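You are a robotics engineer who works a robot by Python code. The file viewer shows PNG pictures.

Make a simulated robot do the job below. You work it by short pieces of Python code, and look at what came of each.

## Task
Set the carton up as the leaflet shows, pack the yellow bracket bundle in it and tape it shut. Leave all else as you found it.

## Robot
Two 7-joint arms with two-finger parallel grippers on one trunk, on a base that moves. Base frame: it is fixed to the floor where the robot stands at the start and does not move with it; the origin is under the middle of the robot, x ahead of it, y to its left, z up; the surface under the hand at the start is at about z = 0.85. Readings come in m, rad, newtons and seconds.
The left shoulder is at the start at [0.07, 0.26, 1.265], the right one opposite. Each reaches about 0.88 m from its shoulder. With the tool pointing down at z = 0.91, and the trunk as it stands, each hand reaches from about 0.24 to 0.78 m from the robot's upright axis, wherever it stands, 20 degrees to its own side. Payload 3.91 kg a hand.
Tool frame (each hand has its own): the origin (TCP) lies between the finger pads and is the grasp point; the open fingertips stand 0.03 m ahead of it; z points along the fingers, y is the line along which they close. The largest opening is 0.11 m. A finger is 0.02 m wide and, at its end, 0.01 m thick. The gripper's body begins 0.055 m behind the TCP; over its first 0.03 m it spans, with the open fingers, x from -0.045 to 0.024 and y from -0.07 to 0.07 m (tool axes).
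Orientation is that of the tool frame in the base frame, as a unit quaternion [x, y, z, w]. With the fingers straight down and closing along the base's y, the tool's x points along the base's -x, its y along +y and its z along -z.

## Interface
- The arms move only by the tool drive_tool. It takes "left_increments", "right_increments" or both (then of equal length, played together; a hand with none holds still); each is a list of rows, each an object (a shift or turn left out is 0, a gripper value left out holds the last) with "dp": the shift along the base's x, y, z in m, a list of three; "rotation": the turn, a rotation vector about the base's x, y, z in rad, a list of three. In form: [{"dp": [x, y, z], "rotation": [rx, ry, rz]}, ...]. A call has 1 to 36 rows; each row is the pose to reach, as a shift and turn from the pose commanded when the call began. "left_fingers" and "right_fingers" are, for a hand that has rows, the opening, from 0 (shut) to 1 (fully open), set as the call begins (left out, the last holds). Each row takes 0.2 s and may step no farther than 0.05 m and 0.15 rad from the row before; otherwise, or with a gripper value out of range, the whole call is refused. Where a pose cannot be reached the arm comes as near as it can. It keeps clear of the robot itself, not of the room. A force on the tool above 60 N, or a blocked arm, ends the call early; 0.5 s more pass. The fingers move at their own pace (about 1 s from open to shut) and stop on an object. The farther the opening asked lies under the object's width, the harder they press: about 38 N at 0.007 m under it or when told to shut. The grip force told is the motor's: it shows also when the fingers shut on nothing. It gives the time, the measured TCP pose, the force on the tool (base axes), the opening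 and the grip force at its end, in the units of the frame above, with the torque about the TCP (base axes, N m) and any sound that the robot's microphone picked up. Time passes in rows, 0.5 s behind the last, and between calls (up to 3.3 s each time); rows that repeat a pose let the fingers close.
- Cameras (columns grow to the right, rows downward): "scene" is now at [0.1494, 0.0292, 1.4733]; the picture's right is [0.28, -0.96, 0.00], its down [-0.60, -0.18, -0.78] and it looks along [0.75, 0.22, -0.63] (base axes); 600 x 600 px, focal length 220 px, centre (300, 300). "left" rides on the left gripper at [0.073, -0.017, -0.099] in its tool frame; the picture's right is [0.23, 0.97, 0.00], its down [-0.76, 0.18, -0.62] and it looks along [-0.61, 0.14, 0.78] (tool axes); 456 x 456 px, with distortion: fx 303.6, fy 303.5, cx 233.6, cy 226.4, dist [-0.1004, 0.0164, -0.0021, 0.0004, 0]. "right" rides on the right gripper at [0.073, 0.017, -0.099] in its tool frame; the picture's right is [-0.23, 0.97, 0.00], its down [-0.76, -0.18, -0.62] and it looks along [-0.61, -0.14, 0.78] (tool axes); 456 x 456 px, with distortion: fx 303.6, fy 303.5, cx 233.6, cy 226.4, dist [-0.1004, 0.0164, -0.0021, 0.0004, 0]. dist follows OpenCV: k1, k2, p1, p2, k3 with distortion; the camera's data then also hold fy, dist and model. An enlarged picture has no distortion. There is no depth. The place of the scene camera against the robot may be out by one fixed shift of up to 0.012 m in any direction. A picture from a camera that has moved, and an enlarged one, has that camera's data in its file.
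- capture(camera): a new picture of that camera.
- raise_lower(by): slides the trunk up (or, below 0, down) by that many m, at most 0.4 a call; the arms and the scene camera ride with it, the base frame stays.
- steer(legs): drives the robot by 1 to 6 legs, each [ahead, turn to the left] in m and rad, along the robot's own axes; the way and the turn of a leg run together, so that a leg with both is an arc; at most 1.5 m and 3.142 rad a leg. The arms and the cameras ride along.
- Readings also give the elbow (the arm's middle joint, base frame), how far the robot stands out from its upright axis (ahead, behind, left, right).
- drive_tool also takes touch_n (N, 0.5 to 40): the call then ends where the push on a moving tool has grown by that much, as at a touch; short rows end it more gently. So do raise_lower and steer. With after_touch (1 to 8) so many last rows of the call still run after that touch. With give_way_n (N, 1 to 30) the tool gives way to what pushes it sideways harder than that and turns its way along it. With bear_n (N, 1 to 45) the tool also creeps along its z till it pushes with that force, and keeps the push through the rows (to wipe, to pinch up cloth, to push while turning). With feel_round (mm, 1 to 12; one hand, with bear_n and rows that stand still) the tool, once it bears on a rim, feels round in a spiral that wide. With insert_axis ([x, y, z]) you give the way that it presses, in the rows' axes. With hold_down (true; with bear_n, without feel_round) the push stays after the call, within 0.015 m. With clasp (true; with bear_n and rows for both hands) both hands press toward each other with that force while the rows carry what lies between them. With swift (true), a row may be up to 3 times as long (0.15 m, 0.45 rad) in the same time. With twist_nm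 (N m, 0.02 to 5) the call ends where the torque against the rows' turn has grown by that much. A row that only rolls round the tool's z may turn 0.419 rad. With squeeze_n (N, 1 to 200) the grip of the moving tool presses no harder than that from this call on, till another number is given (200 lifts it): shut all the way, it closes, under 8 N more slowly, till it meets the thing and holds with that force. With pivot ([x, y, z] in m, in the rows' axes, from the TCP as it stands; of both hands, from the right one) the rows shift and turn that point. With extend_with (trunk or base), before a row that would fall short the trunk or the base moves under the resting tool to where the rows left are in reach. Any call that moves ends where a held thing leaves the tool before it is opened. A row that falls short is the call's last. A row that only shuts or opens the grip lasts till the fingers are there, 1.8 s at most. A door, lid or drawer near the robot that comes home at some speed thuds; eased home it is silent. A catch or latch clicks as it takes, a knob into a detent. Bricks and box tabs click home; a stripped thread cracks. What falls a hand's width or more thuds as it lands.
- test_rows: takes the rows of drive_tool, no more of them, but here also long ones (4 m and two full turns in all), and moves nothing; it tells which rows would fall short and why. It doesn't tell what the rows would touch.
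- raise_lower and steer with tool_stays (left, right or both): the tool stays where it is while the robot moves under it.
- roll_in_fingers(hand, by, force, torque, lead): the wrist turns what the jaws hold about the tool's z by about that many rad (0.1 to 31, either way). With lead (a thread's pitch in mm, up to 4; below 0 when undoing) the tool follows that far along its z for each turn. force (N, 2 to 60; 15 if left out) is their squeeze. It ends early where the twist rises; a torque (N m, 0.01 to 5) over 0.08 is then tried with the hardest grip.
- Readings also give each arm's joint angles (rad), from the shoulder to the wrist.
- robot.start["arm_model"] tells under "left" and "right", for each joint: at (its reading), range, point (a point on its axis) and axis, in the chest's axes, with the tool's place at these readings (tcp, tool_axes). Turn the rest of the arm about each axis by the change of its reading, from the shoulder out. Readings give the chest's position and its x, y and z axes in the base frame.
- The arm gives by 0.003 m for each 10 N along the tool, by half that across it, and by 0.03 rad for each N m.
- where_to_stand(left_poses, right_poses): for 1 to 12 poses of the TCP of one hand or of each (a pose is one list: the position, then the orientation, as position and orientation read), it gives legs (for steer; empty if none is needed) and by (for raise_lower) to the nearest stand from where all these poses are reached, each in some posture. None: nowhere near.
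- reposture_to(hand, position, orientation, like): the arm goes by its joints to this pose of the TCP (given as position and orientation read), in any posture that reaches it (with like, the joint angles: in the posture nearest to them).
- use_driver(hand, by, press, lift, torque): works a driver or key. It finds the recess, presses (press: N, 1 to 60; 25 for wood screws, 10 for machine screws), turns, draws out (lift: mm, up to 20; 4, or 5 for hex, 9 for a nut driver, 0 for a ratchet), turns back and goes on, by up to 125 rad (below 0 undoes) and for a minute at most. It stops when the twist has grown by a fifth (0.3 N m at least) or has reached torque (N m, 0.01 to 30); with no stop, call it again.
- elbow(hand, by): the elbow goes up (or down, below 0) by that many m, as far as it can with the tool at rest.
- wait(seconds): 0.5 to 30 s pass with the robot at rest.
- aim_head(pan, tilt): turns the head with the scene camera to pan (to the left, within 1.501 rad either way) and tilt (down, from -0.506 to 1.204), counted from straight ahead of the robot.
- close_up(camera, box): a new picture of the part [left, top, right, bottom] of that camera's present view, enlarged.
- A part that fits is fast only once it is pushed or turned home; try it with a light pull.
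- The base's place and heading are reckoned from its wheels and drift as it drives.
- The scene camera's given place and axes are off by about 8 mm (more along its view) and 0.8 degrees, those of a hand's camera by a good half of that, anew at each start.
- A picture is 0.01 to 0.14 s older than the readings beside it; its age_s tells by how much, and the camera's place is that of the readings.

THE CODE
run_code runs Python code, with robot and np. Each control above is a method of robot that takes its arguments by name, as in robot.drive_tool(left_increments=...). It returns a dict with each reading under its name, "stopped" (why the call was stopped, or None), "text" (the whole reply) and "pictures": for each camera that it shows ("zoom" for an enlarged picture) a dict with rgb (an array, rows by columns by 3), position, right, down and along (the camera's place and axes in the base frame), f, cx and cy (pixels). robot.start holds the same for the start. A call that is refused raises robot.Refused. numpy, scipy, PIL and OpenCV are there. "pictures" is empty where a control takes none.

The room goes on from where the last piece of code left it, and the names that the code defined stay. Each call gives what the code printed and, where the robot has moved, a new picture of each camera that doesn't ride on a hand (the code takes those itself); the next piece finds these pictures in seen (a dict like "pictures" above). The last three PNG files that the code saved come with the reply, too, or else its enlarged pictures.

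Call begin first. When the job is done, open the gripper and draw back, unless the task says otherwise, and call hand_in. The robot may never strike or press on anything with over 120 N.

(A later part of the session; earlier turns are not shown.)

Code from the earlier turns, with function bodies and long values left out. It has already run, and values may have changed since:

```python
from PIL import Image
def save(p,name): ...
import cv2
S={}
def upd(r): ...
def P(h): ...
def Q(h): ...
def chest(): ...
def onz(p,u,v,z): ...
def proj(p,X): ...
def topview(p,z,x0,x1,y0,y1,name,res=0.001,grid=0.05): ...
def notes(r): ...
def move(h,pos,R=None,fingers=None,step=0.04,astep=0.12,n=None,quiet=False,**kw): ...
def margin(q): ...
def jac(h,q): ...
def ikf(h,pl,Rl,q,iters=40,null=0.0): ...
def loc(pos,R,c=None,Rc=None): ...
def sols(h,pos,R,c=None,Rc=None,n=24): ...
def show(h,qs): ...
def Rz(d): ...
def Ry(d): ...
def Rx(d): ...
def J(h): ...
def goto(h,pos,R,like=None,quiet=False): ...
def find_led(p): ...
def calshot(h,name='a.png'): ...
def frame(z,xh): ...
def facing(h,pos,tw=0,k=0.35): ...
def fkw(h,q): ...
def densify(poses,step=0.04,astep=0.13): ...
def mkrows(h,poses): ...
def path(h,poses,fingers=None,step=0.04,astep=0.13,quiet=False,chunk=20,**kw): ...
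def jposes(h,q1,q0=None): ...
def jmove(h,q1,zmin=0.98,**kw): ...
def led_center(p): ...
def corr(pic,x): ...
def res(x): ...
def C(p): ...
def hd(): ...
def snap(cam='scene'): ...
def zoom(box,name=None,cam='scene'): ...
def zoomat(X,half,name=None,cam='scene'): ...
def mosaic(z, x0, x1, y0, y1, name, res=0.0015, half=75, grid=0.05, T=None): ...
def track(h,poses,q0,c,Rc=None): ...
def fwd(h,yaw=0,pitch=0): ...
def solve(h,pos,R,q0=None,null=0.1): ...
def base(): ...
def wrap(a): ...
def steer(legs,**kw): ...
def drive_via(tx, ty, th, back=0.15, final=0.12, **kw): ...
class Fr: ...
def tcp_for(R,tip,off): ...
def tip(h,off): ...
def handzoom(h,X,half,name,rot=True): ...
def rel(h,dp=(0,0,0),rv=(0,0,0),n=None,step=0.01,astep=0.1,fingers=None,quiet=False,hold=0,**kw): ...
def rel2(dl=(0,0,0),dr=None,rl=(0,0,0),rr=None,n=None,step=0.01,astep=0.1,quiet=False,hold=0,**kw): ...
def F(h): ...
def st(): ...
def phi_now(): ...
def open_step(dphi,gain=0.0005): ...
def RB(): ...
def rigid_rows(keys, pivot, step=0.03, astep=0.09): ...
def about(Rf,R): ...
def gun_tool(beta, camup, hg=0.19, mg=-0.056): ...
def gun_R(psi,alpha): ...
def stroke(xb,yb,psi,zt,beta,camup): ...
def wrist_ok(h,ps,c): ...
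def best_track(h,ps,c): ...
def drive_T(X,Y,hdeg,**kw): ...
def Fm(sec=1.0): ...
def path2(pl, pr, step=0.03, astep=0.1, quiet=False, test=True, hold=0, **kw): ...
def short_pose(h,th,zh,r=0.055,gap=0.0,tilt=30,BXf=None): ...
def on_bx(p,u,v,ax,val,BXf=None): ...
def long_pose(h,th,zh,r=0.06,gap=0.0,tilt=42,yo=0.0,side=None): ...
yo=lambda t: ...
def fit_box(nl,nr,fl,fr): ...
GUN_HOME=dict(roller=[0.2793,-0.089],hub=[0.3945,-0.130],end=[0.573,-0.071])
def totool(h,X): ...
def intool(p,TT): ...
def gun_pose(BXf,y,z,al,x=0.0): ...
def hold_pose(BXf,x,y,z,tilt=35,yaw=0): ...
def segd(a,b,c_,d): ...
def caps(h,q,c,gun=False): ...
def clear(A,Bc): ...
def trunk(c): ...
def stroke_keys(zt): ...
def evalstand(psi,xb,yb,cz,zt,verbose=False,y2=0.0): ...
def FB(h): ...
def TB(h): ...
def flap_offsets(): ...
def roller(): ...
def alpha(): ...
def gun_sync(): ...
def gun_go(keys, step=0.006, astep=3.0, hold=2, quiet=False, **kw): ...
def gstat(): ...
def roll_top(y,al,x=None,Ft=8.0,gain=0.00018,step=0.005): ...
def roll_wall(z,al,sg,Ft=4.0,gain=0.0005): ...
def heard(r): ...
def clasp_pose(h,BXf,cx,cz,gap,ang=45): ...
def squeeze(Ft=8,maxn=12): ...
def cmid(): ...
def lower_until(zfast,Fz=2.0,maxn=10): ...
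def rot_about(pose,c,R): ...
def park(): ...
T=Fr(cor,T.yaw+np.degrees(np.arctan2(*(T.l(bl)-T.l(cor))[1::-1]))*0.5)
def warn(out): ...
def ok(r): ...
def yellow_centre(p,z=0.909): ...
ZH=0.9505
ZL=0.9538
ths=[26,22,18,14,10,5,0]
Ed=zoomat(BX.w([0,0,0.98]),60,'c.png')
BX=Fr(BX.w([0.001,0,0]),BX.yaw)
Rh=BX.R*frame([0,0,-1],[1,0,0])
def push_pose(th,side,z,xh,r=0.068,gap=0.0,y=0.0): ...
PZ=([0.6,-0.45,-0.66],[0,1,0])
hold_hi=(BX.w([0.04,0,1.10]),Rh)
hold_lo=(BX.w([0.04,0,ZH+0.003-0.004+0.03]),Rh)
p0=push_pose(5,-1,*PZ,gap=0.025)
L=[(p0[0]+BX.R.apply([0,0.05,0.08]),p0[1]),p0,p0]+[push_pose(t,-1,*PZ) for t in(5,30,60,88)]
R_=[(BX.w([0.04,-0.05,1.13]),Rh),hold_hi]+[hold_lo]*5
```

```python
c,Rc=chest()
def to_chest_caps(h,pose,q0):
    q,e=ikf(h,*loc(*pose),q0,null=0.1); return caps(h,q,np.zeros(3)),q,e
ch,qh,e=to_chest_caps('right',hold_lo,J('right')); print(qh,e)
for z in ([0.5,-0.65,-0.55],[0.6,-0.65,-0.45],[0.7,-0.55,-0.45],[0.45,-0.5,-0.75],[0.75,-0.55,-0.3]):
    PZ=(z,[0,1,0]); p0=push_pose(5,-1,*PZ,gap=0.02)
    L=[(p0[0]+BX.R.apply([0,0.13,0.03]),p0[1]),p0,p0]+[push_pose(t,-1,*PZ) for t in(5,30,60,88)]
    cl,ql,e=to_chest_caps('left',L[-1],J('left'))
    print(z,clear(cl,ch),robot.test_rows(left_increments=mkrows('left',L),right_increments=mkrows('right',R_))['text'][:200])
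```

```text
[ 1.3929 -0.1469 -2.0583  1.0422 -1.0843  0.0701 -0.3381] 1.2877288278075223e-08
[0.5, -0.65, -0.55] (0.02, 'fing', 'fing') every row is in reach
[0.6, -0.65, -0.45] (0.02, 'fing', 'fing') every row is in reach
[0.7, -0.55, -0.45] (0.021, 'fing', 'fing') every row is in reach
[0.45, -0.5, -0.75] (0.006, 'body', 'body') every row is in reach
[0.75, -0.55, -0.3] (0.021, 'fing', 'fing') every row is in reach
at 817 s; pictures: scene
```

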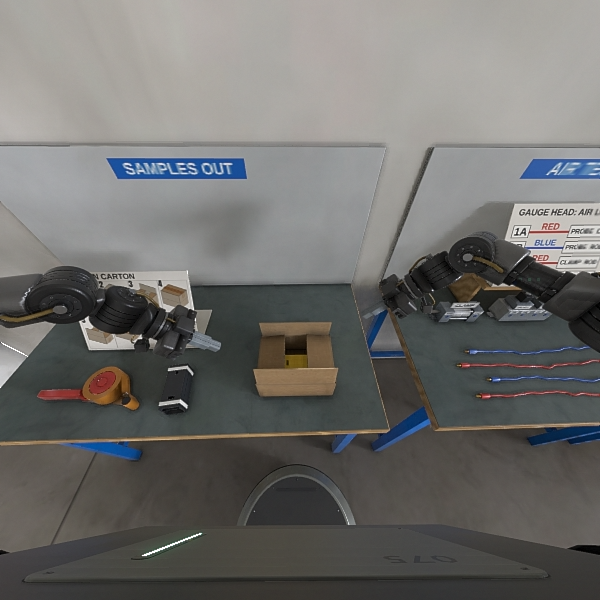

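```python
PZ=([0.58,-0.57,-0.58],[0,1,0]); p0=push_pose(5,-1,*PZ,gap=0.02)
ok(path2([(p0[0]+BX.R.apply([0,0.13,0.03]),p0[1]),p0],R_[:2],right_fingers=1.0,quiet=True))
r=path('right',[hold_lo],step=0.01,touch_n=9)
Ed=zoomat(BX.w([0,0,1.0]),70,'c.png'); pr=snap('right'); save(pr,'a.png')
```

```text
t=827.3 stopped=None
 right p=[ 0.6276 -0.6209  0.9817] q=[ 0.995 -0.097  0.003  0.002] F=[-0.4, -0.2, 2.3] T=[0.01, -0.02, 0.01] open=0.1098 g=0.1
  j [ 1.433 -0.157 -2.135  1.087 -1.025  0.112 -0.272]
at 827 s; pictures: scene, c.png, a.png
```

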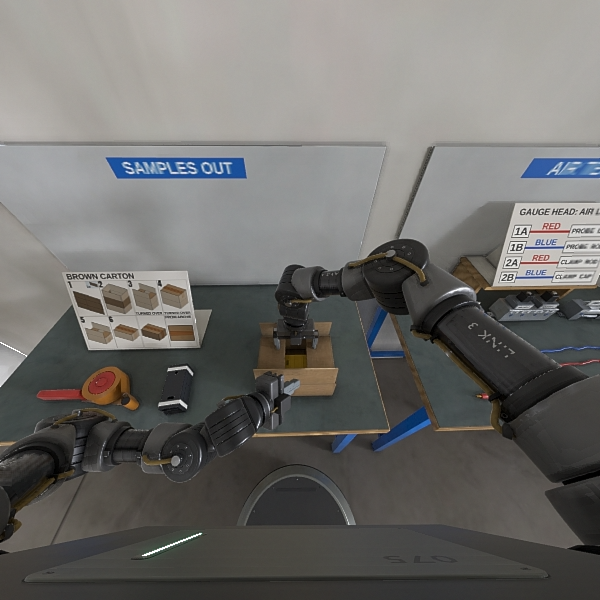

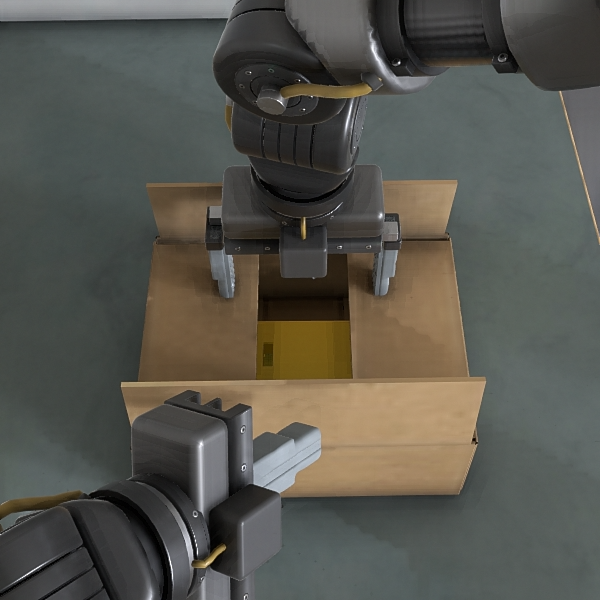

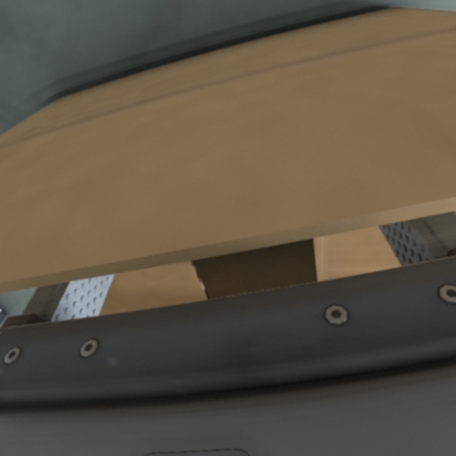

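```python
rel('right',[0,0,-0.002],quiet=True)
ok(path('left',[push_pose(5,-1,*PZ,gap=0.003)],step=0.008,quiet=True))
for ths in ([5,10,15,20],[25,30],[35,40,45],[50,55,60],[65,70,75],[80,84,88]):
    r=path('left',[push_pose(t,-1,*PZ) for t in ths]+[push_pose(ths[-1],-1,*PZ)],quiet=True)
    upd(robot.wait(seconds=0.5)); print(ths[-1],FB('left'),FB('right'))
    if r['bad'] or np.linalg.norm(F('left'))>11: break
Ed=zoomat(BX.w([0,0,0.98]),70,'c.png')
```

```text
20 [-4.6469  0.3103 -2.8   ] [ 0.764  -0.2576  1.7   ]
30 [-6.1398 -0.3905 -0.2   ] [2.0431 1.0127 2.    ]
45 [-4.8011  1.0953  2.    ] [1.1793 0.7411 1.7   ]
60 [-5.155  0.822  2.9  ] [ 1.6664 -0.1823  2.6   ]
75 [-5.975   1.8839  3.5   ] [ 1.3124 -0.4556  1.4   ]
88 [-5.0815 -0.5903  3.8   ] [0.4328 0.3907 1.9   ]
at 838 s; pictures: scene, c.png
```

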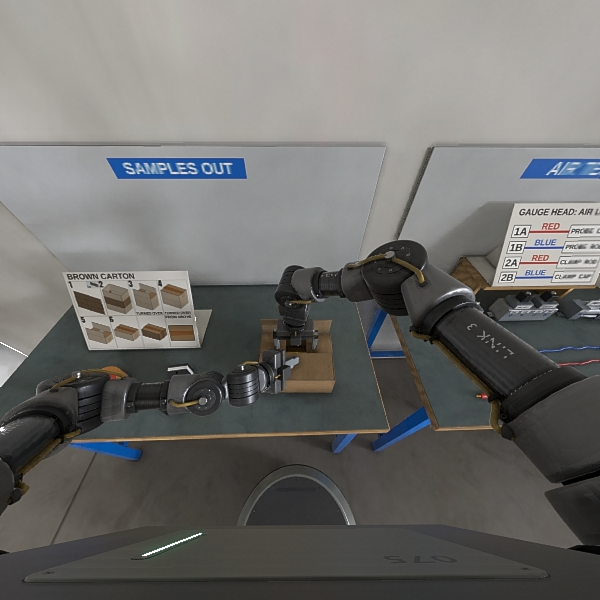

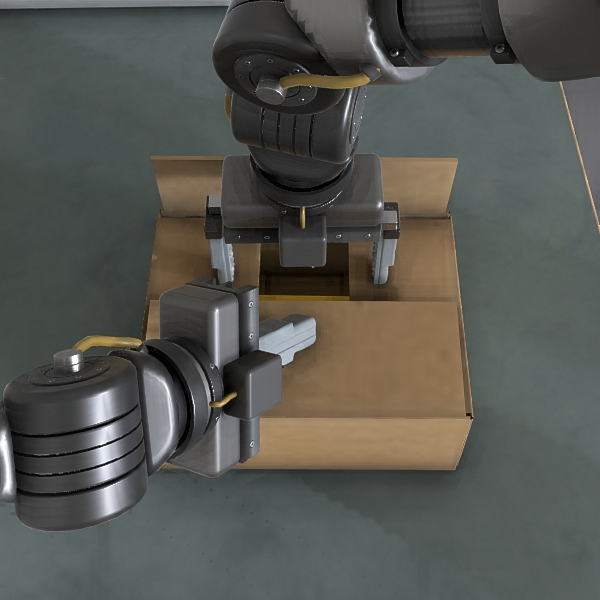

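```python
for i in range(5):
    rel('left',[0,0,-0.0015],hold=3,quiet=True); print(BX.l(tip('left',[0,0,0.03])),FB('left'))
    if FB('left')[2]>8: break
ok(rel('right',BX.R.apply([0.003,0,0.13]),step=0.015,quiet=True))
ok(path('right',[(BX.w([0.1,-0.18,1.13]),long_pose('right',0,ZL)[1])],fingers=0.0,quiet=True))
Ed=zoomat(BX.w([0,0,0.98]),60,'c.png'); print(FB('left'))
```

```text
[-0.0172  0.0001  0.9674] [-5.1218 -0.904   3.6   ]
[-0.0169 -0.0001  0.9669] [-3.9233 -0.2609  4.    ]
[-0.0156 -0.0003  0.9659] [-3.8287 -1.2615  4.2   ]
[-0.0157 -0.0007  0.9645] [-3.9478 -1.6925  3.6   ]
[-0.0168 -0.0007  0.9639] [-3.6692 -0.5168  5.9   ]
[-4.7136 -1.9448  6.2   ]
at 849 s; pictures: scene, c.png
```

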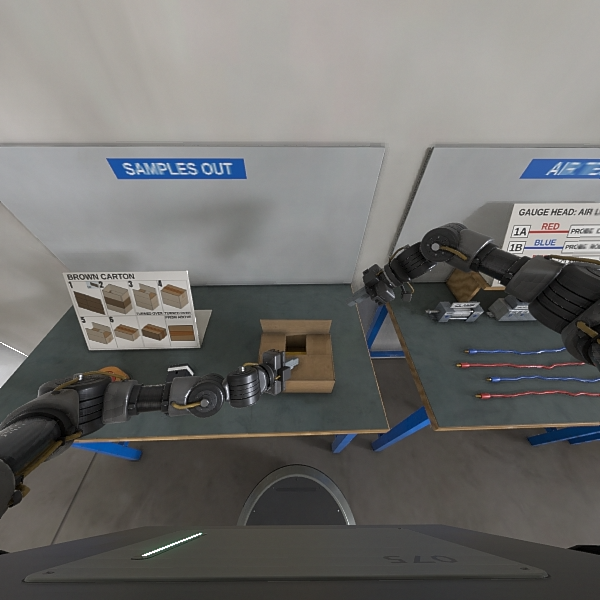

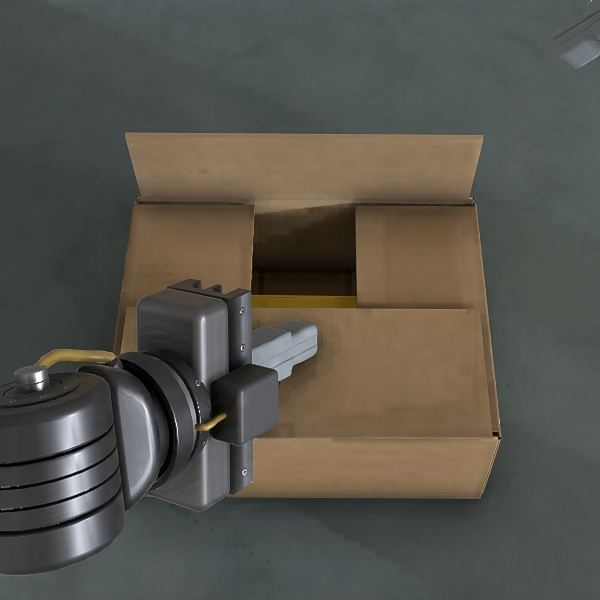

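```python
fl_,fr_,nr_=onz(Ed,136,198,.954),onz(Ed,475,199,.954),onz(Ed,502,437,.954)
BX=fit_box(nr_+(fl_-fr_),nr_,fl_,fr_); BX=Fr(BX.w([0.001,0,0]),BX.yaw)
print([BX.l(onz(Ed,u,v,1.039)) for u,v in((125,133),(483,135))],BX.l(tip('left',[0,0,0.03])))
fp=lambda t,gap=0.0:long_pose('right',t,ZL,r=0.062,gap=gap,yo=0.02)
p0=fp(3,0.025); ps=[(p0[0]+[0,0,0.07],p0[1]),p0]+[fp(t) for t in(5,30,60,90)]
t=robot.test_rows(right_increments=mkrows('right',ps))['text']; print(t)
assert 'every row' in t
ok(path('right',ps[:2],quiet=True)); ok(path('right',[fp(5,0.004)],step=0.008,quiet=True))
for ths in ([5,10,15,20],[25,30,35],[40,45,50],[55,60,65],[70,75,80],[84,88]):
    r=path('right',[fp(t) for t in ths]+[fp(ths[-1])],quiet=True)
    upd(robot.wait(seconds=0.5)); print(ths[-1],FB('left'),FB('right'))
    if r['bad'] or np.linalg.norm(F('right'))>12: break
Ed=zoomat(BX.w([0,0,0.98]),65,'c.png')
```

```text
centre T [ 0.2123 -1.0158  0.954 ] yaw T -0.8 skew 0.0 L 0.2426 W 0.1724
[array([0.0795, 0.118 , 1.039 ]), array([ 0.079 , -0.1162,  1.039 ])] [-0.0274 -0.0006  0.9639]
every row is in reach
20 [-4.4138 -1.3557  5.3   ] [ 4.1483  2.117  -1.4   ]
35 [-5.3638 -0.7413  6.7   ] [ 7.885   1.3843 -1.5   ]
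50 [-4.861  -0.2244  6.6   ] [6.0973 0.1827 0.6   ]
65 [-4.7003 -0.4967  6.9   ] [ 6.8517 -0.4737  2.9   ]
80 [-3.7713 -1.0134  5.9   ] [ 4.4631 -0.7815  3.1   ]
88 [-2.8775 -0.4126  6.    ] [ 1.362  -0.6283  3.9   ]
at 860 s; pictures: scene, c.png
```

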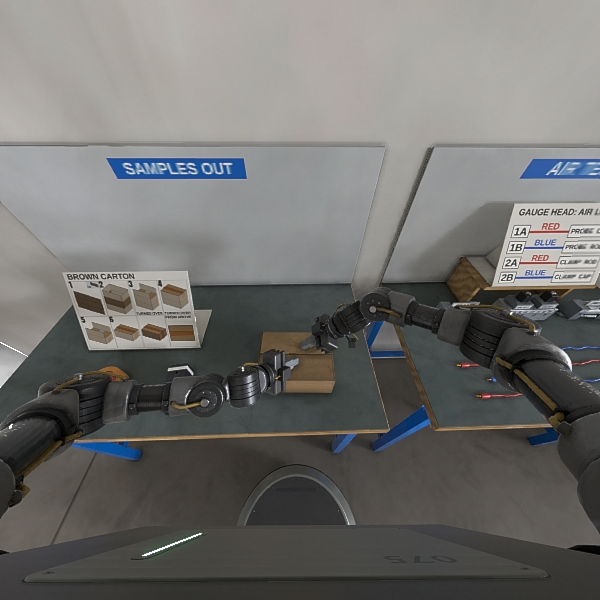

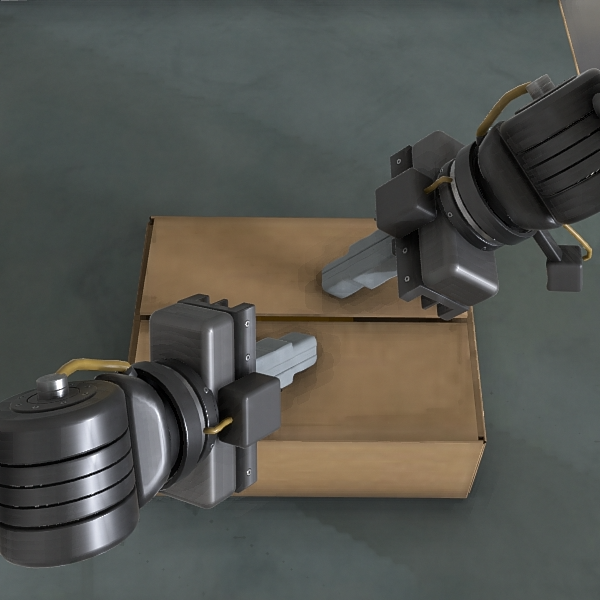

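```python
for i in range(7):
    rel('right',[0,0,-0.0015],hold=3,quiet=True); print(BX.l(tip('right',[0.01,0,0.03])),FB('right'))
    if FB('right')[2]>7.5: break
upd(robot.wait(seconds=8))
Ecl=zoomat(BX.w([0,0,0.96]),55,'a.png')
ths=np.arange(85,34,-5)
ok(path2([push_pose(t,-1,*PZ,r=0.059) for t in ths],[fp(t) for t in ths],quiet=True))
print(F('left'),F('right'))
ok(rel2(BX.R.apply([0,0.03,0.04]),BX.R.apply([0,-0.03,0.04]),step=0.02,quiet=True))
ok(park())
Ed=zoomat(BX.w([0,0,0.96]),60,'c.png')
```

```text
[ 0.021  -0.0251  0.9581] [ 0.5169 -0.5028  4.3   ]
[ 0.0211 -0.0277  0.9563] [ 0.9151 -0.9288  3.9   ]
[ 0.0214 -0.0273  0.9553] [1.1733 0.2516 4.    ]
[ 0.0213 -0.027   0.9537] [ 0.3565 -1.6622  6.2   ]
[ 0.0213 -0.027   0.9537] [-1.0197 -0.0141  9.2   ]
[-0.2  0.3 -0.5] [-0.4  0.  -0.1]
at 879 s; pictures: scene, a.png, c.png
```

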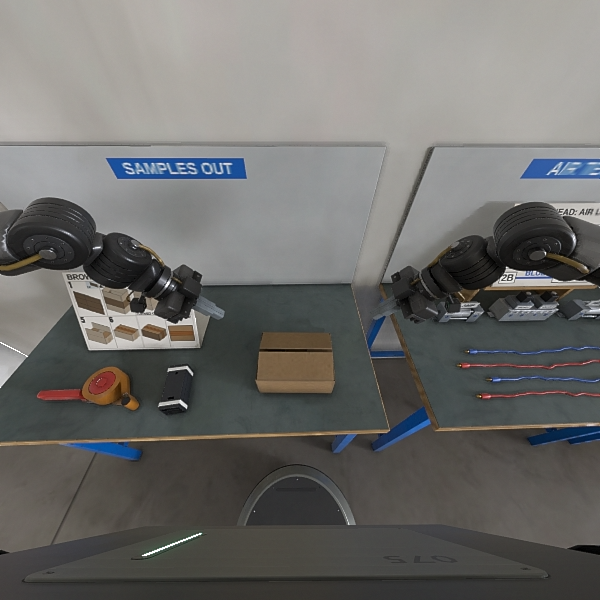

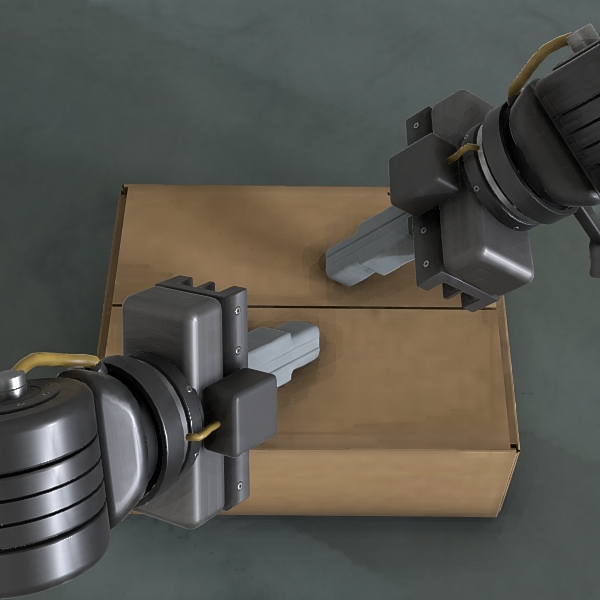

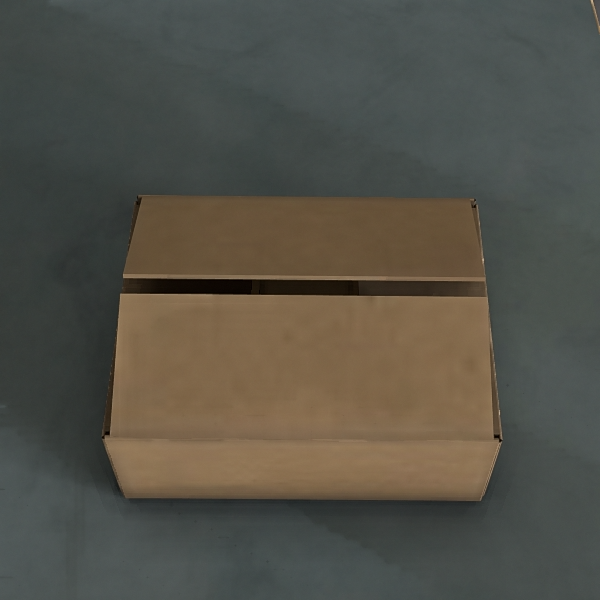

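```python
BX=fit_box(onz(Ed,102,438,.954),onz(Ed,503,441,.954),onz(Ed,136,196,.954),onz(Ed,477,199,.954))
BXT=(T.l(BX.o),BX.yaw-T.yaw)
p=zoomat(T.w([0.14,-0.62,0.88]),50,'a.png')
for cz in(1.34,1.42):
    for psi,xb,yb in((124,0.6,-0.06),(124,0.57,-0.06),(130,0.6,-0.03)): print(cz,psi,xb,yb,evalstand(psi,xb,yb,cz,0.955))
drive_T(-0.36,-0.2,0,back=0.25,final=0.25)
print('robot in table frame',T.l(np.r_[base()[:2],0]),np.degrees(base()[2])-T.yaw)
B=RB(); ok(path('right',[(B.w([0.45,-0.36,1.22]),Q('right'))],quiet=True))
Gz=zoomat(T.w([0.12,-0.33,0.88]),62,'b.png')
Gc=zoomat(T.w([0.15,0.0,0.85]),62,'c.png')
```

```text
centre T [ 0.2126 -1.0158  0.954 ] yaw T -1.2 skew 0.0 L 0.2441 W 0.1746
1.34 124 0.6 -0.06 (0.28, 0.57, (0.017, 'roll', 'body'), (0.041, 'fore', 'trunk'))
1.34 124 0.57 -0.06 (0.29, 0.62, (0.017, 'roll', 'body'), (0.007, 'fore', 'trunk'))
1.34 130 0.6 -0.03 (0.33, 0.62, (0.017, 'roll', 'body'), (0.033, 'fore', 'trunk'))
1.42 124 0.6 -0.06 (0.27, 0.48, (0.017, 'roll', 'body'), (0.036, 'fore', 'trunk'))
1.42 124 0.57 -0.06 (0.29, 0.58, (0.017, 'roll', 'body'), (0.004, 'fore', 'trunk'))
1.42 130 0.6 -0.03 (0.3, 0.62, (0.017, 'roll', 'body'), (0.03, 'fore', 'trunk'))
[[-0.25   0.   ]
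 [ 0.    -1.478]
 [-0.814  0.   ]
 [ 0.     1.488]
 [ 0.25   0.   ]]
base [ 0.1978  0.3228 -0.157 ] -8.995437383553925 stopped None out [0.534, 0.284, 0.611, 0.615]
robot in table frame [-0.3639 -0.1741  0.    ] 2.2939383006502716
at 897 s; pictures: scene, a.png, b.png, c.png
```

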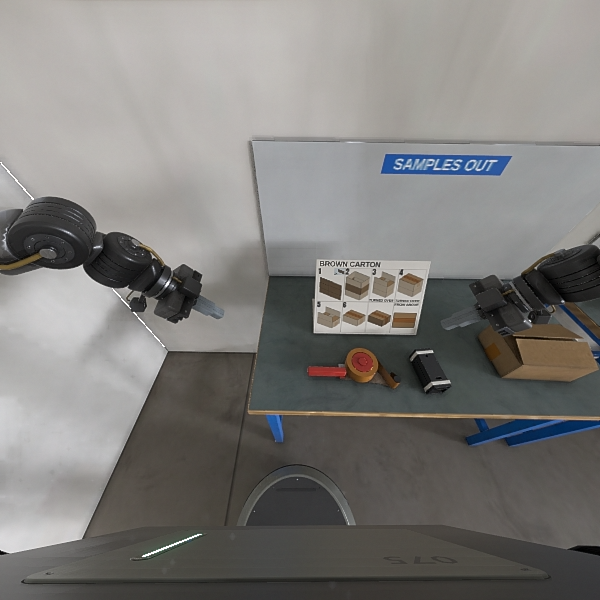

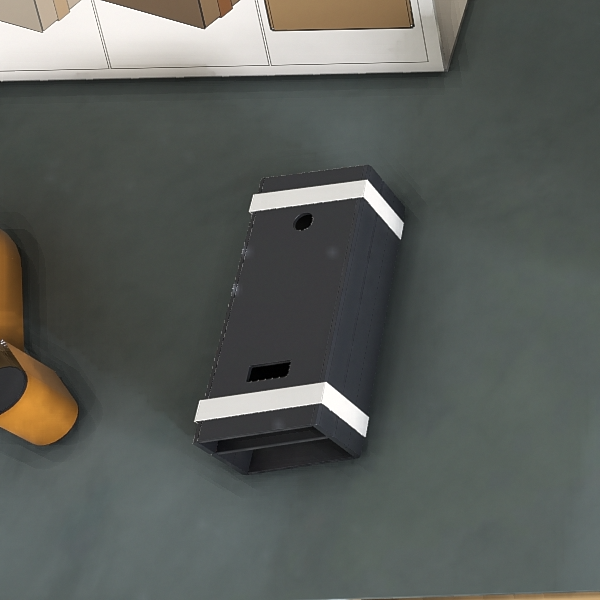

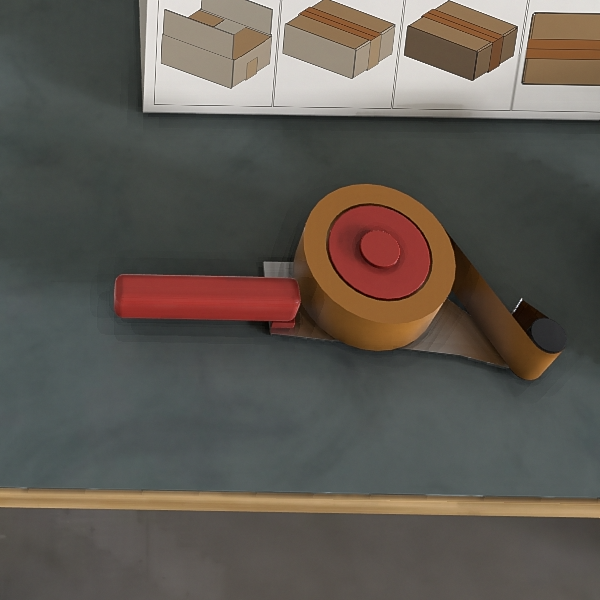

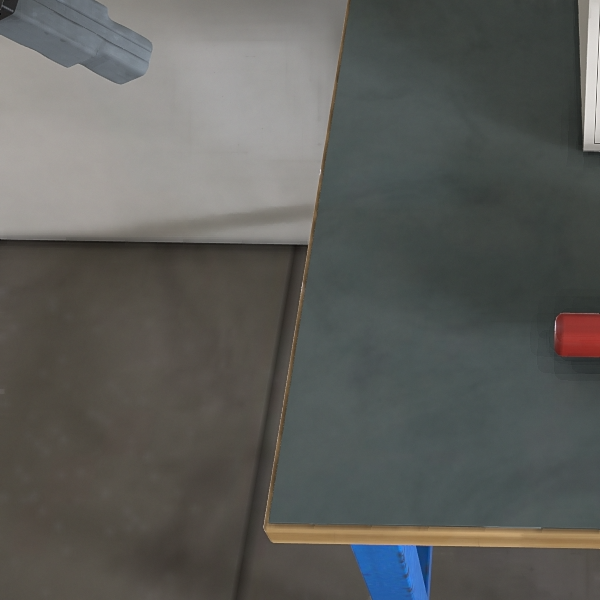

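```python
import inspect
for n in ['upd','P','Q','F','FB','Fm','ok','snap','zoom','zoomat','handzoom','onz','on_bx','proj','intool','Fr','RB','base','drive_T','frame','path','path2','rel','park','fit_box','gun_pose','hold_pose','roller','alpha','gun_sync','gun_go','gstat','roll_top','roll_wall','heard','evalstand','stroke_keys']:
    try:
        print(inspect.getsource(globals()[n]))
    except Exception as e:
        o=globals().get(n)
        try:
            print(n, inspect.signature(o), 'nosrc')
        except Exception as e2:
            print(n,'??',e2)
print(T.o,np.degrees(T.yaw), base(), GUN_HOME, BXT)
```

```text
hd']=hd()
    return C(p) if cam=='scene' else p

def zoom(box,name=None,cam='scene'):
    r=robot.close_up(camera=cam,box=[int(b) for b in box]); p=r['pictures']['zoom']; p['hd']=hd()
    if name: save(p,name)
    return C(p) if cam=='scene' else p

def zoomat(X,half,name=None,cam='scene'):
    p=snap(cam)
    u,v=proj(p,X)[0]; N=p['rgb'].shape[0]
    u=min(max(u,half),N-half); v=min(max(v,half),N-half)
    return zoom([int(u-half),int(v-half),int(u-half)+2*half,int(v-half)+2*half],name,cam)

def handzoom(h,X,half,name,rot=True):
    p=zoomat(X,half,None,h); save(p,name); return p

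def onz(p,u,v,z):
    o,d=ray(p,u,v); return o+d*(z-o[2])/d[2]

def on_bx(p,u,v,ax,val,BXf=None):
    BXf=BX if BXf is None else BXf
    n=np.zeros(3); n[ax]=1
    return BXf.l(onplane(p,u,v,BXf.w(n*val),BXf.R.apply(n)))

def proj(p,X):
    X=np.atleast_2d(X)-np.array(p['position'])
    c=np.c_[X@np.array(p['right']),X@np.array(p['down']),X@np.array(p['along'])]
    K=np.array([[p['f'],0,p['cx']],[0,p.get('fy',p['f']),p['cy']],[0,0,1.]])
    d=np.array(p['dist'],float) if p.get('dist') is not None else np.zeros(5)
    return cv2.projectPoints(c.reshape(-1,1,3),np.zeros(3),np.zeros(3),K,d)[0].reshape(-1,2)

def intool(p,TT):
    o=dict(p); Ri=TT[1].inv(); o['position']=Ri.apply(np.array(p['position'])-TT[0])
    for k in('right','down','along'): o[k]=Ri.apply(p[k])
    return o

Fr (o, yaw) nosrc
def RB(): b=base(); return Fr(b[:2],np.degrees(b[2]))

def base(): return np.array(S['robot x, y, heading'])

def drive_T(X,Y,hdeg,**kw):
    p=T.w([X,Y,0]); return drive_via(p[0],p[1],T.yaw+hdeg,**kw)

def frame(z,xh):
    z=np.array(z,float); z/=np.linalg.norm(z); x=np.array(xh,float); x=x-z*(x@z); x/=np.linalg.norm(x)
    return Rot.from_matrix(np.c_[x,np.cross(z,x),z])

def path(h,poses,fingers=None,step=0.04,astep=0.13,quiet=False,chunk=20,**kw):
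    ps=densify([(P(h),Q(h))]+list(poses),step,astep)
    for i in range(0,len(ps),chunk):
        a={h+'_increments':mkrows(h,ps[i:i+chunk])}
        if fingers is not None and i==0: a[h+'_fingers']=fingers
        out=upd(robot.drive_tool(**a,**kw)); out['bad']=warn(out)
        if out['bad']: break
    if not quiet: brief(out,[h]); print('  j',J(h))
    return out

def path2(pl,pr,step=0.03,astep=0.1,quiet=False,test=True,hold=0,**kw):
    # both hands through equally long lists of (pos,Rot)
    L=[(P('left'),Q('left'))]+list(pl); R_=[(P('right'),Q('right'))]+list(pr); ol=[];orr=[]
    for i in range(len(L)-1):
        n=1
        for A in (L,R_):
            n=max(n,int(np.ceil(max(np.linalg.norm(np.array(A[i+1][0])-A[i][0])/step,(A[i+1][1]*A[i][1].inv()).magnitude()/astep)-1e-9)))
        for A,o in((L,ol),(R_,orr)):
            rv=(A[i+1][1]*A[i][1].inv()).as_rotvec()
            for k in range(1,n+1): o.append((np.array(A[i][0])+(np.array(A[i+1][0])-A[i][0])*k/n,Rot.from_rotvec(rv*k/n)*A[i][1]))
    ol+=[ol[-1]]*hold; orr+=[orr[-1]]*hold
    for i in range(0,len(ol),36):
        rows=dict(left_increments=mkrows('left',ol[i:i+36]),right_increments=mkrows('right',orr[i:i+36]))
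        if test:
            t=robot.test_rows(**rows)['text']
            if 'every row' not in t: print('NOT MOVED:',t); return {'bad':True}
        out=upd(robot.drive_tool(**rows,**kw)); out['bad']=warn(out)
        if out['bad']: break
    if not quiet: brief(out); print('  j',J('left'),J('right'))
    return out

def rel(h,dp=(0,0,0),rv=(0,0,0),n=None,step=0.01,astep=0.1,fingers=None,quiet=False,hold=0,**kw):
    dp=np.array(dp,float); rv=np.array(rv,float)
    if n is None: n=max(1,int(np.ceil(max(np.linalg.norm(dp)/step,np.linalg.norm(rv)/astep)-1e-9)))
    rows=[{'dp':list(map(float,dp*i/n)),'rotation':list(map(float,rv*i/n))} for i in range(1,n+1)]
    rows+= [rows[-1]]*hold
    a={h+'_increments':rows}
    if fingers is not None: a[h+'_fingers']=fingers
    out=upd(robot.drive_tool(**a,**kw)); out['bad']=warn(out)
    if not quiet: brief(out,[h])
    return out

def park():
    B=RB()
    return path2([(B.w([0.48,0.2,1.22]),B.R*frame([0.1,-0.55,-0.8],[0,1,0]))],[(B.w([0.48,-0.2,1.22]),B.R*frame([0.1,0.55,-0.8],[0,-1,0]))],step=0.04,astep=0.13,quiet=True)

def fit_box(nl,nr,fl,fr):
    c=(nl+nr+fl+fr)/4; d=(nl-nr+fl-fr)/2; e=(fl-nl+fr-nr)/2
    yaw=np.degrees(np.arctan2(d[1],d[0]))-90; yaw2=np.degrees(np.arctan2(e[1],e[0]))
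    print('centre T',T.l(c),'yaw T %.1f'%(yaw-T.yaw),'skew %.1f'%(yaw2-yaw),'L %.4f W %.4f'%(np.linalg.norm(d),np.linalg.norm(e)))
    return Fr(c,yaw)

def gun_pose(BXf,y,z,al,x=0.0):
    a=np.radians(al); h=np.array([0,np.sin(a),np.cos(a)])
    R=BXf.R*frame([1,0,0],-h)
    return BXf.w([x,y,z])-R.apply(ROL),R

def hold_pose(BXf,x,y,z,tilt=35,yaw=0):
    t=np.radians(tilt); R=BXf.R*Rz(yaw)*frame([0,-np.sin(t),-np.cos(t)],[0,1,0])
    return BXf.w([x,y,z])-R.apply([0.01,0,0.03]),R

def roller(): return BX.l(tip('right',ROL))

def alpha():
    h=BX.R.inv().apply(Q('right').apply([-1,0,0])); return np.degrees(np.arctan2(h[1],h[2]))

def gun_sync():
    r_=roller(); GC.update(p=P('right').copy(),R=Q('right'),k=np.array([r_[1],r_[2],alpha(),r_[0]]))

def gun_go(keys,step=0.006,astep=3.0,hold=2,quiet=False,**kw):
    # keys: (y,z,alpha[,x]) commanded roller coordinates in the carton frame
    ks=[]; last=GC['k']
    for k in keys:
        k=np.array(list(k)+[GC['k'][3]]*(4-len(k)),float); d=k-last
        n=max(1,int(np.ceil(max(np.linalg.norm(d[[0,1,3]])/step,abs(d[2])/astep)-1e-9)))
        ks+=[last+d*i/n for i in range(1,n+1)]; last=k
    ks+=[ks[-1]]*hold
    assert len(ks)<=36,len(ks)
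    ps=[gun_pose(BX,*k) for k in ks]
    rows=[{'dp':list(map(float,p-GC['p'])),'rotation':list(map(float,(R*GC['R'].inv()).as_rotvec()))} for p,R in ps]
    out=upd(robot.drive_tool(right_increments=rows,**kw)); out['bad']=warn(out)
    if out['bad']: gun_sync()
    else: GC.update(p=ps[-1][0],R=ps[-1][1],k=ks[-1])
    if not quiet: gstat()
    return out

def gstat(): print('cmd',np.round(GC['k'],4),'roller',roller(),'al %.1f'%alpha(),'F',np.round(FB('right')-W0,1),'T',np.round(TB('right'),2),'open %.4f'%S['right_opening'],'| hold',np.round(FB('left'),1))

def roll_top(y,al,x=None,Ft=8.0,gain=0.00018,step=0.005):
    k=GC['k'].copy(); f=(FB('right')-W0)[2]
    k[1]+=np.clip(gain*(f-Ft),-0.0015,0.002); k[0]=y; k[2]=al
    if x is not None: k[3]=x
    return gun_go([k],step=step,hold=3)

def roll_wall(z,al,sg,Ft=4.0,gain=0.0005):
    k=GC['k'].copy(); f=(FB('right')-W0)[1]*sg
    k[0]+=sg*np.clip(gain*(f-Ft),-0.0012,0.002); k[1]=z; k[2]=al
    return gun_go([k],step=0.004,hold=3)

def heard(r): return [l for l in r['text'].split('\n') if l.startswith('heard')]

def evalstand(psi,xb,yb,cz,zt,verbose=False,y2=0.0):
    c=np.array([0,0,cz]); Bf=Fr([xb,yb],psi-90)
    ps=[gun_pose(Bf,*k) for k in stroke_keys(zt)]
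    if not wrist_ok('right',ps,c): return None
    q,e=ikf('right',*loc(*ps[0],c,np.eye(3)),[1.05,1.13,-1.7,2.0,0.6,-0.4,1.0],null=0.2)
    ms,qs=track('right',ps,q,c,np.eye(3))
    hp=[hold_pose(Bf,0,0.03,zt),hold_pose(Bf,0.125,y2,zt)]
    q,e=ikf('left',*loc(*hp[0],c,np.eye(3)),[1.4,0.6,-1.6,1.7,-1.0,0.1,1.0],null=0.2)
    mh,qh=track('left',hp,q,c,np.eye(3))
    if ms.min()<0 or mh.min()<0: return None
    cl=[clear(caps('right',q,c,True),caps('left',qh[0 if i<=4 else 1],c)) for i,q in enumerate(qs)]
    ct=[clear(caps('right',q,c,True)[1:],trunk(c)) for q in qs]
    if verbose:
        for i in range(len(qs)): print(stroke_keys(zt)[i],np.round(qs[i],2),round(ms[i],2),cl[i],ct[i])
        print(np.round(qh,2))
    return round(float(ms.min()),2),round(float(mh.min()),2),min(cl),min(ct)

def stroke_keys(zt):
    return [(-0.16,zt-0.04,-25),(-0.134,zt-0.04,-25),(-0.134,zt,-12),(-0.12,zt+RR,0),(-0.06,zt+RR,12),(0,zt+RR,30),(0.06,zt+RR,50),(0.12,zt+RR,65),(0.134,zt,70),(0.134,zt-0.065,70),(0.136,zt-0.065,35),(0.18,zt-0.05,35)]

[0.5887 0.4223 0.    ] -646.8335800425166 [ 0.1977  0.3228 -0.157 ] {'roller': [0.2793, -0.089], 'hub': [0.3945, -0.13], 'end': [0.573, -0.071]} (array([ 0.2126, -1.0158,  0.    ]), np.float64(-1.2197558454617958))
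at 897 s; pictures: none, as the robot has not moved
```

```python
save(Gz,'gz.png'); save(Gc,'gc.png'); p=snap('scene'); save(p,'sc.png')
```

```text
at 897 s; pictures: gz.png, gc.png, sc.png
```

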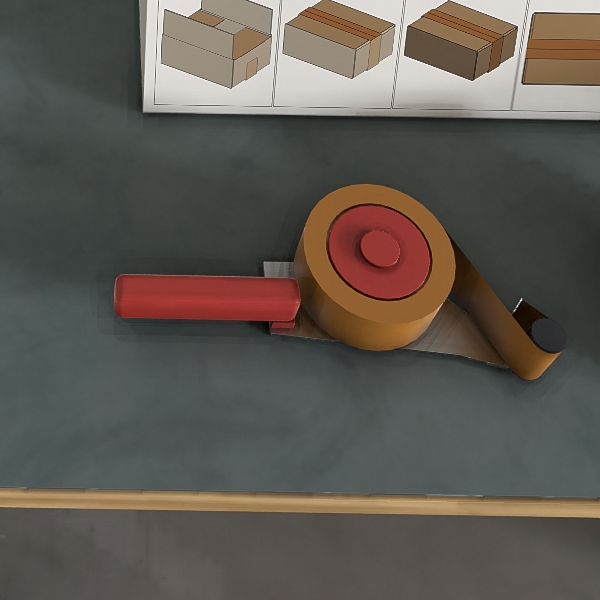

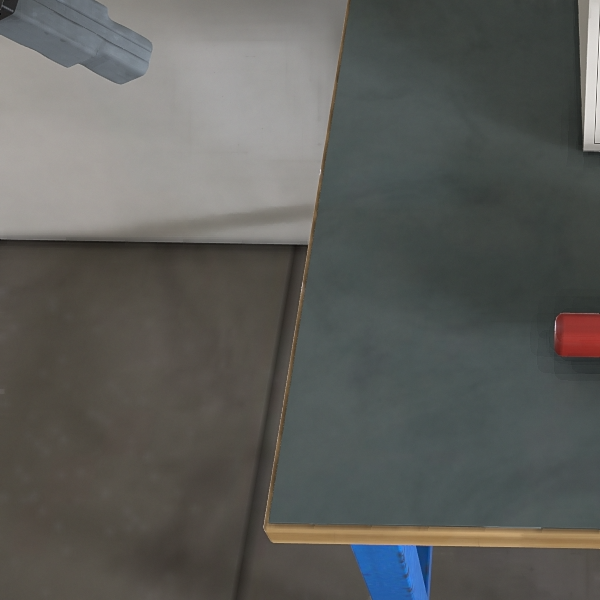

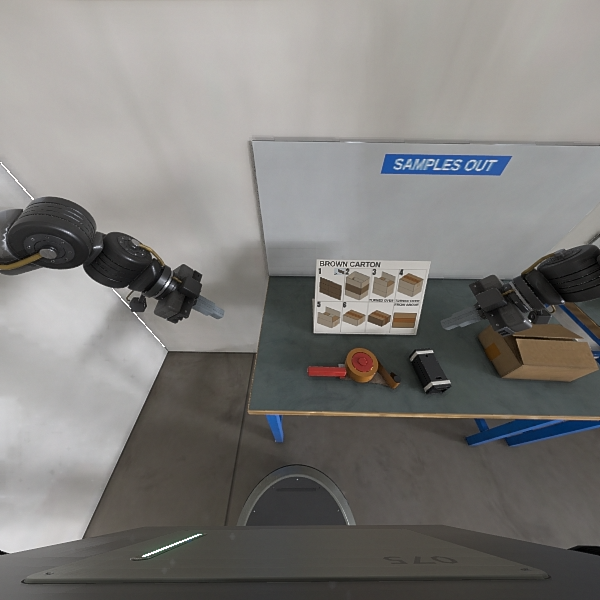

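```python
zoom([305,240,440,375],'lf.png'); zoom([335,295,395,355],'lf2.png'); zoom([365,280,425,340],'lf3.png')
```

```text
at 897 s; pictures: lf.png, lf2.png, lf3.png
```

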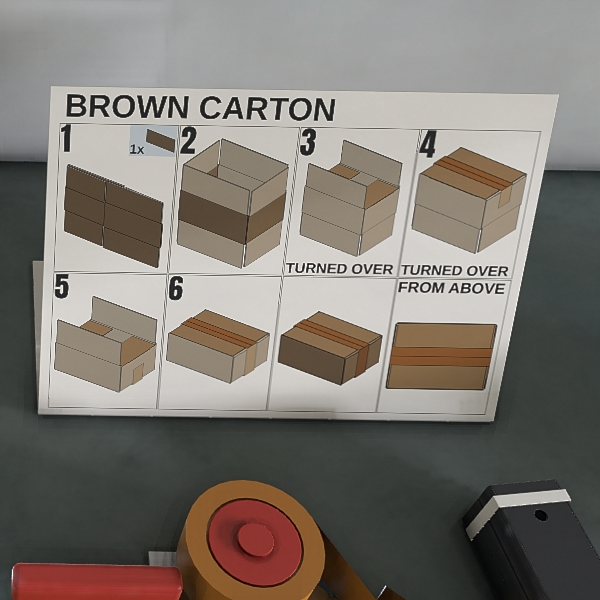

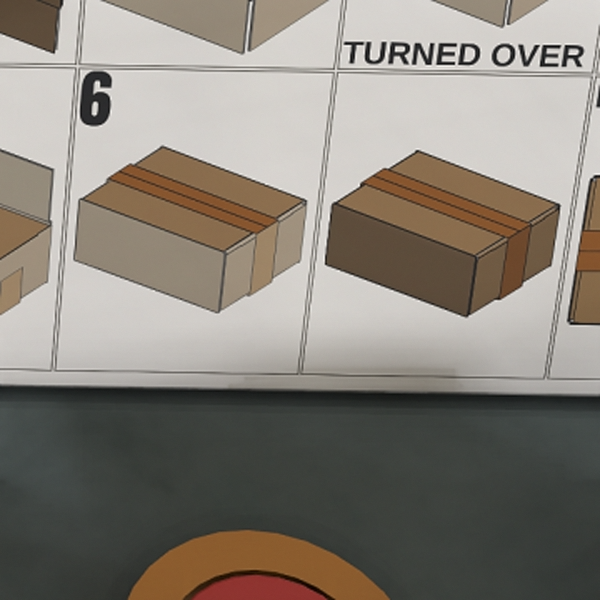

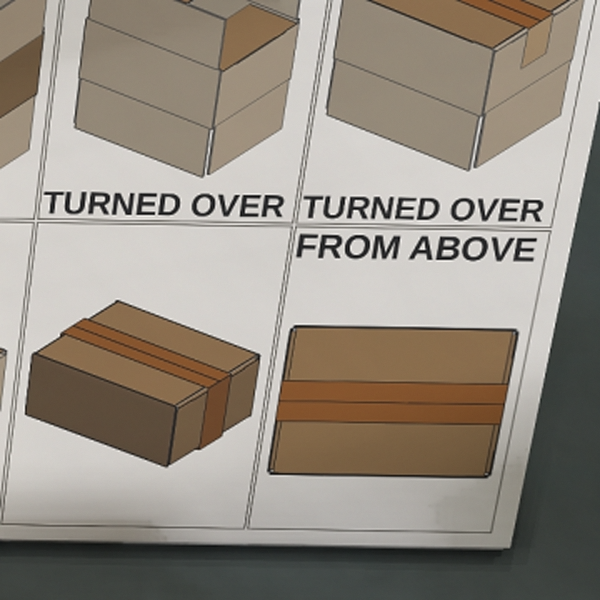

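```python
c0=onz(Gc,265,524,.851); c1=onz(Gc,351,2,.851); f0=onz(Gc,598,529,.851); f1=onz(Gz,598,498,.851)
print('corner in T',T.l(c0),'left edge',T.l(c1),'front',T.l(f0),T.l(f1))
ro=onz(Gz,548,335,.9065); hu=onz(Gz,380,247,.908); he=onz(Gz,117,290,.896); hr=onz(Gz,298,294,.896)
B=RB()
for n,x in(('ro',ro),('hub',hu),('end',he),('root',hr)): print(n,x,'T',T.l(x),'B',B.l(x))
yaw_h=np.degrees(np.arctan2(*(he-hr)[[1,0]])); 
yaw_hub=np.degrees(np.arctan2(*(hu-ro)[[1,0]])-np.arctan2(-0.0605,0.107))
yaw_end=np.degrees(np.arctan2(*(he-ro)[[1,0]])-np.arctan2(-0.032,0.29))
print(yaw_h,yaw_hub,yaw_end, np.linalg.norm((hu-ro)[:2]), np.linalg.norm((he-ro)[:2]))
GF=Fr(ro[:2],(yaw_h+yaw_end)/2)
for n,x in(('hub',hu),('end',he),('root',hr)): print(n,GF.l(x))
print(P('right'),J('right'),S['chest position'] if 'chest position' in S else [k for k in S])
```

```text
corner in T [-0.0058 -0.003   0.851 ] left edge [0.4557 0.0039 0.851 ] front [-0.0005 -0.2247  0.851 ] [ 0.0058 -0.5181  0.851 ]
ro [ 0.5838 -0.0748  0.9065] T [ 0.0925 -0.4885  0.9065] B [ 0.4435 -0.3324  0.9065]
hub [0.6628 0.0168 0.908 ] T [ 0.152  -0.3832  0.908 ] B [ 0.5072 -0.2295  0.908 ]
end [0.6659 0.2084 0.896 ] T [ 0.1175 -0.1947  0.896 ] B [ 0.4803 -0.0398  0.896 ]
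root [0.6429 0.0822 0.896 ] T [ 0.1197 -0.3229  0.896 ] B [ 0.4773 -0.168   0.896 ]
79.66892722833113 78.72953279962356 80.1339755736635 0.1209766318775503 0.29488204249281813
hub [ 0.1041 -0.0617  0.908 ]
end [ 0.2932 -0.0312  0.896 ]
root [ 0.165  -0.0306  0.896 ]
[ 0.5845 -0.1032  1.2231] [ 1.417  1.281 -1.312  1.983 -1.201  0.379  0.745] [0.1984, 0.3238, 1.4323]
at 897 s; pictures: none, as the robot has not moved
```

```python
T=Fr(c0[:2],T.yaw+1.1)
print(T.l(c1),T.l(f0),T.l(f1))
GF=Fr(ro[:2],79.8)
RG=GF.R*frame([0,0,-1],[-1,0,0]); pg=GF.w([0.190,-0.0312,0.890])
ps=densify([(P('right'),Q('right')),(pg+[0,0,0.2],RG),(pg,RG)],0.1,0.3)
print(robot.test_rows(right_increments=mkrows('right',ps))['text'])
print(B.l(pg))
```

```text
[ 0.4615 -0.002   0.851 ] [ 0.001  -0.2218  0.851 ] [ 0.0017 -0.5152  0.851 ]
every row is in reach
[ 0.4787 -0.1431  0.89  ]
at 897 s; pictures: scene
```

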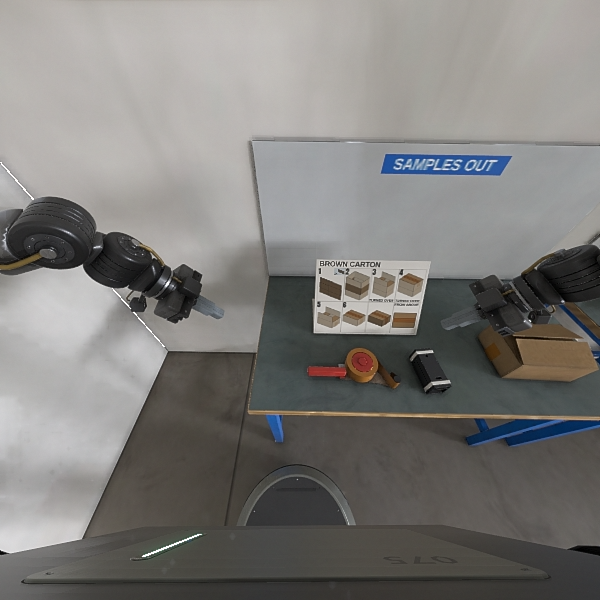

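```python
ok(path('right',[(pg+[0,0,0.27],RG),(pg+[0,0,0.09],RG)],fingers=0.45))
print(S['right_elbow'] if 'right_elbow' in S else [k for k in S])
ph=snap('right'); im=np.asarray(ph['rgb']).astype(np.uint8).copy()
for X in [GF.w([0,0,.9065]),GF.w([0.107,-0.0605,.908]),GF.w([0.29,-0.032,.896]),GF.w([0.19,-0.032-0.011,.896]),GF.w([0.19,-0.032+0.011,.896]),GF.w([0.25,-0.032-0.011,.896]),GF.w([0.25,-0.032+0.011,.896])]:
    u,v=proj(ph,X)[0]; 
    if 0<u<456 and 0<v<456: cv2.circle(im,(int(u),int(v)),2,(0,255,0),-1)
Image.fromarray(im).resize((912,912)).save('h.png')
```

```text
t=900.3 stopped=None
 right p=[0.6515 0.1049 0.9782] q=[-0.642  0.767  0.     0.001] F=[-0.4, 0.5, -0.4] T=[-0.01, -0.01, -0.02] open=0.0501 g=0.1
  j [ 1.408  0.297 -2.023  1.62  -1.077 -0.18   1.332]
[0.5688, -0.0849, 1.3627]
at 900 s; pictures: scene, h.png
```

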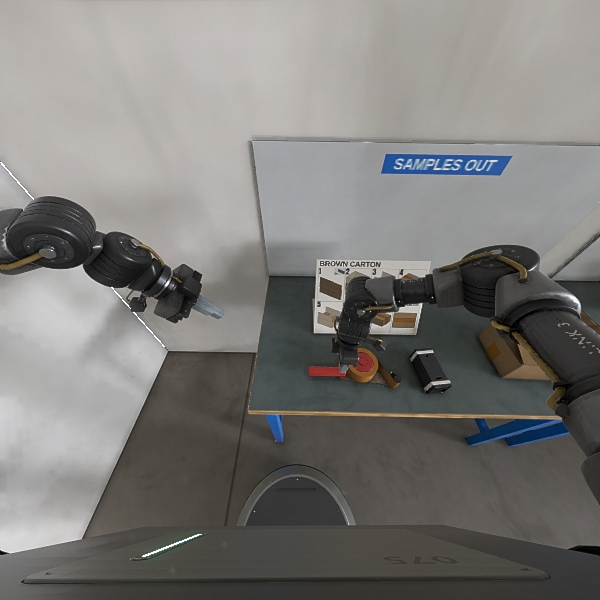

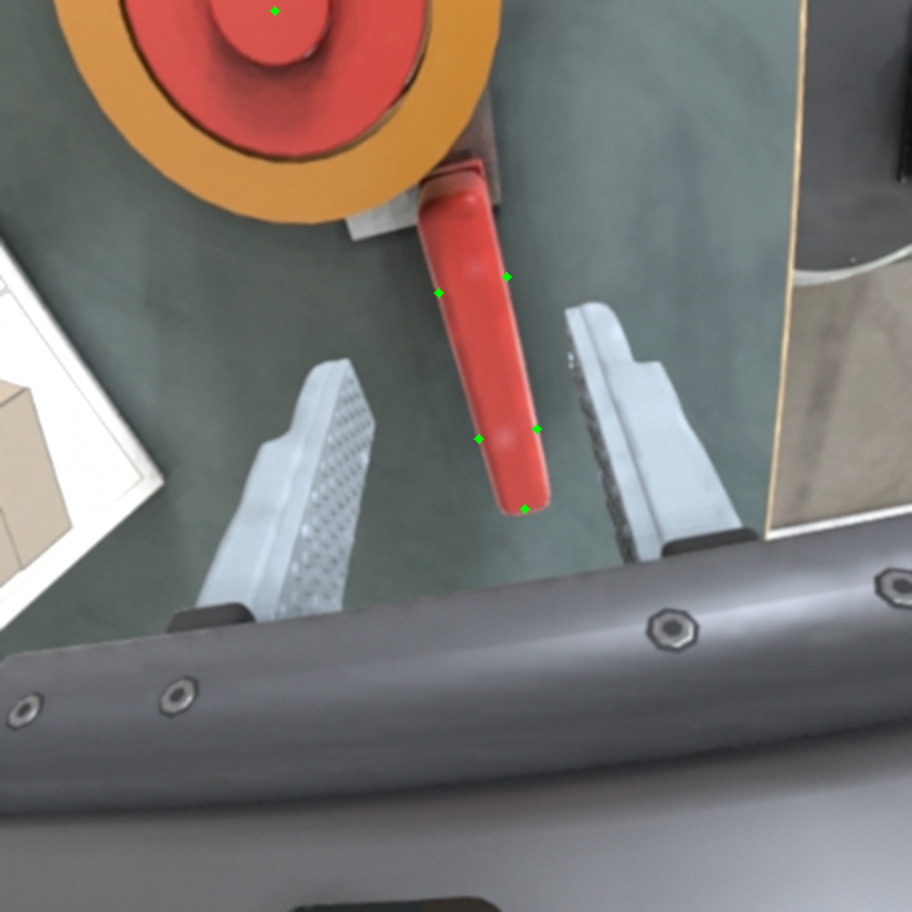

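```python
pg=GF.w([0.1885,-0.0316,0.890])
ok(path('right',[(pg,RG)],step=0.01,touch_n=5))
d=pg-P('right'); print(d)
ok(rel('right',d,n=1,hold=1))
ok(rel('right',n=6,fingers=0.0,squeeze_n=200))
Gz2=zoomat(GF.w([0.12,-0.03,0.89]),60,'g.png')
print(GF.l(P('right')))
```

```text
t=904.4 stopped=None
 right p=[0.6483 0.1049 0.8909] q=[-0.642  0.767  0.     0.001] F=[-0.1, 0.0, -0.3] T=[-0.01, -0.01, 0.01] open=0.0501 g=0.1
  j [ 1.244  0.234 -2.089  1.384 -0.93  -0.209  1.183]
[-0.      0.0002 -0.0009]
t=905.6 stopped=None
 right p=[0.6467 0.1065 0.8895] q=[-0.642  0.767  0.     0.001] F=[0.1, 0.2, 0.9] T=[0.01, 0.0, -0.03] open=0.0501 g=0.0
t=907.3 stopped=None
 right p=[0.6471 0.1066 0.8897] q=[-0.642  0.767  0.     0.   ] F=[-1.4, -0.3, 0.3] T=[0.13, -0.07, -0.04] open=0.0217 g=38.2
[ 0.1898 -0.0302  0.8897]
at 907 s; pictures: scene, g.png
```

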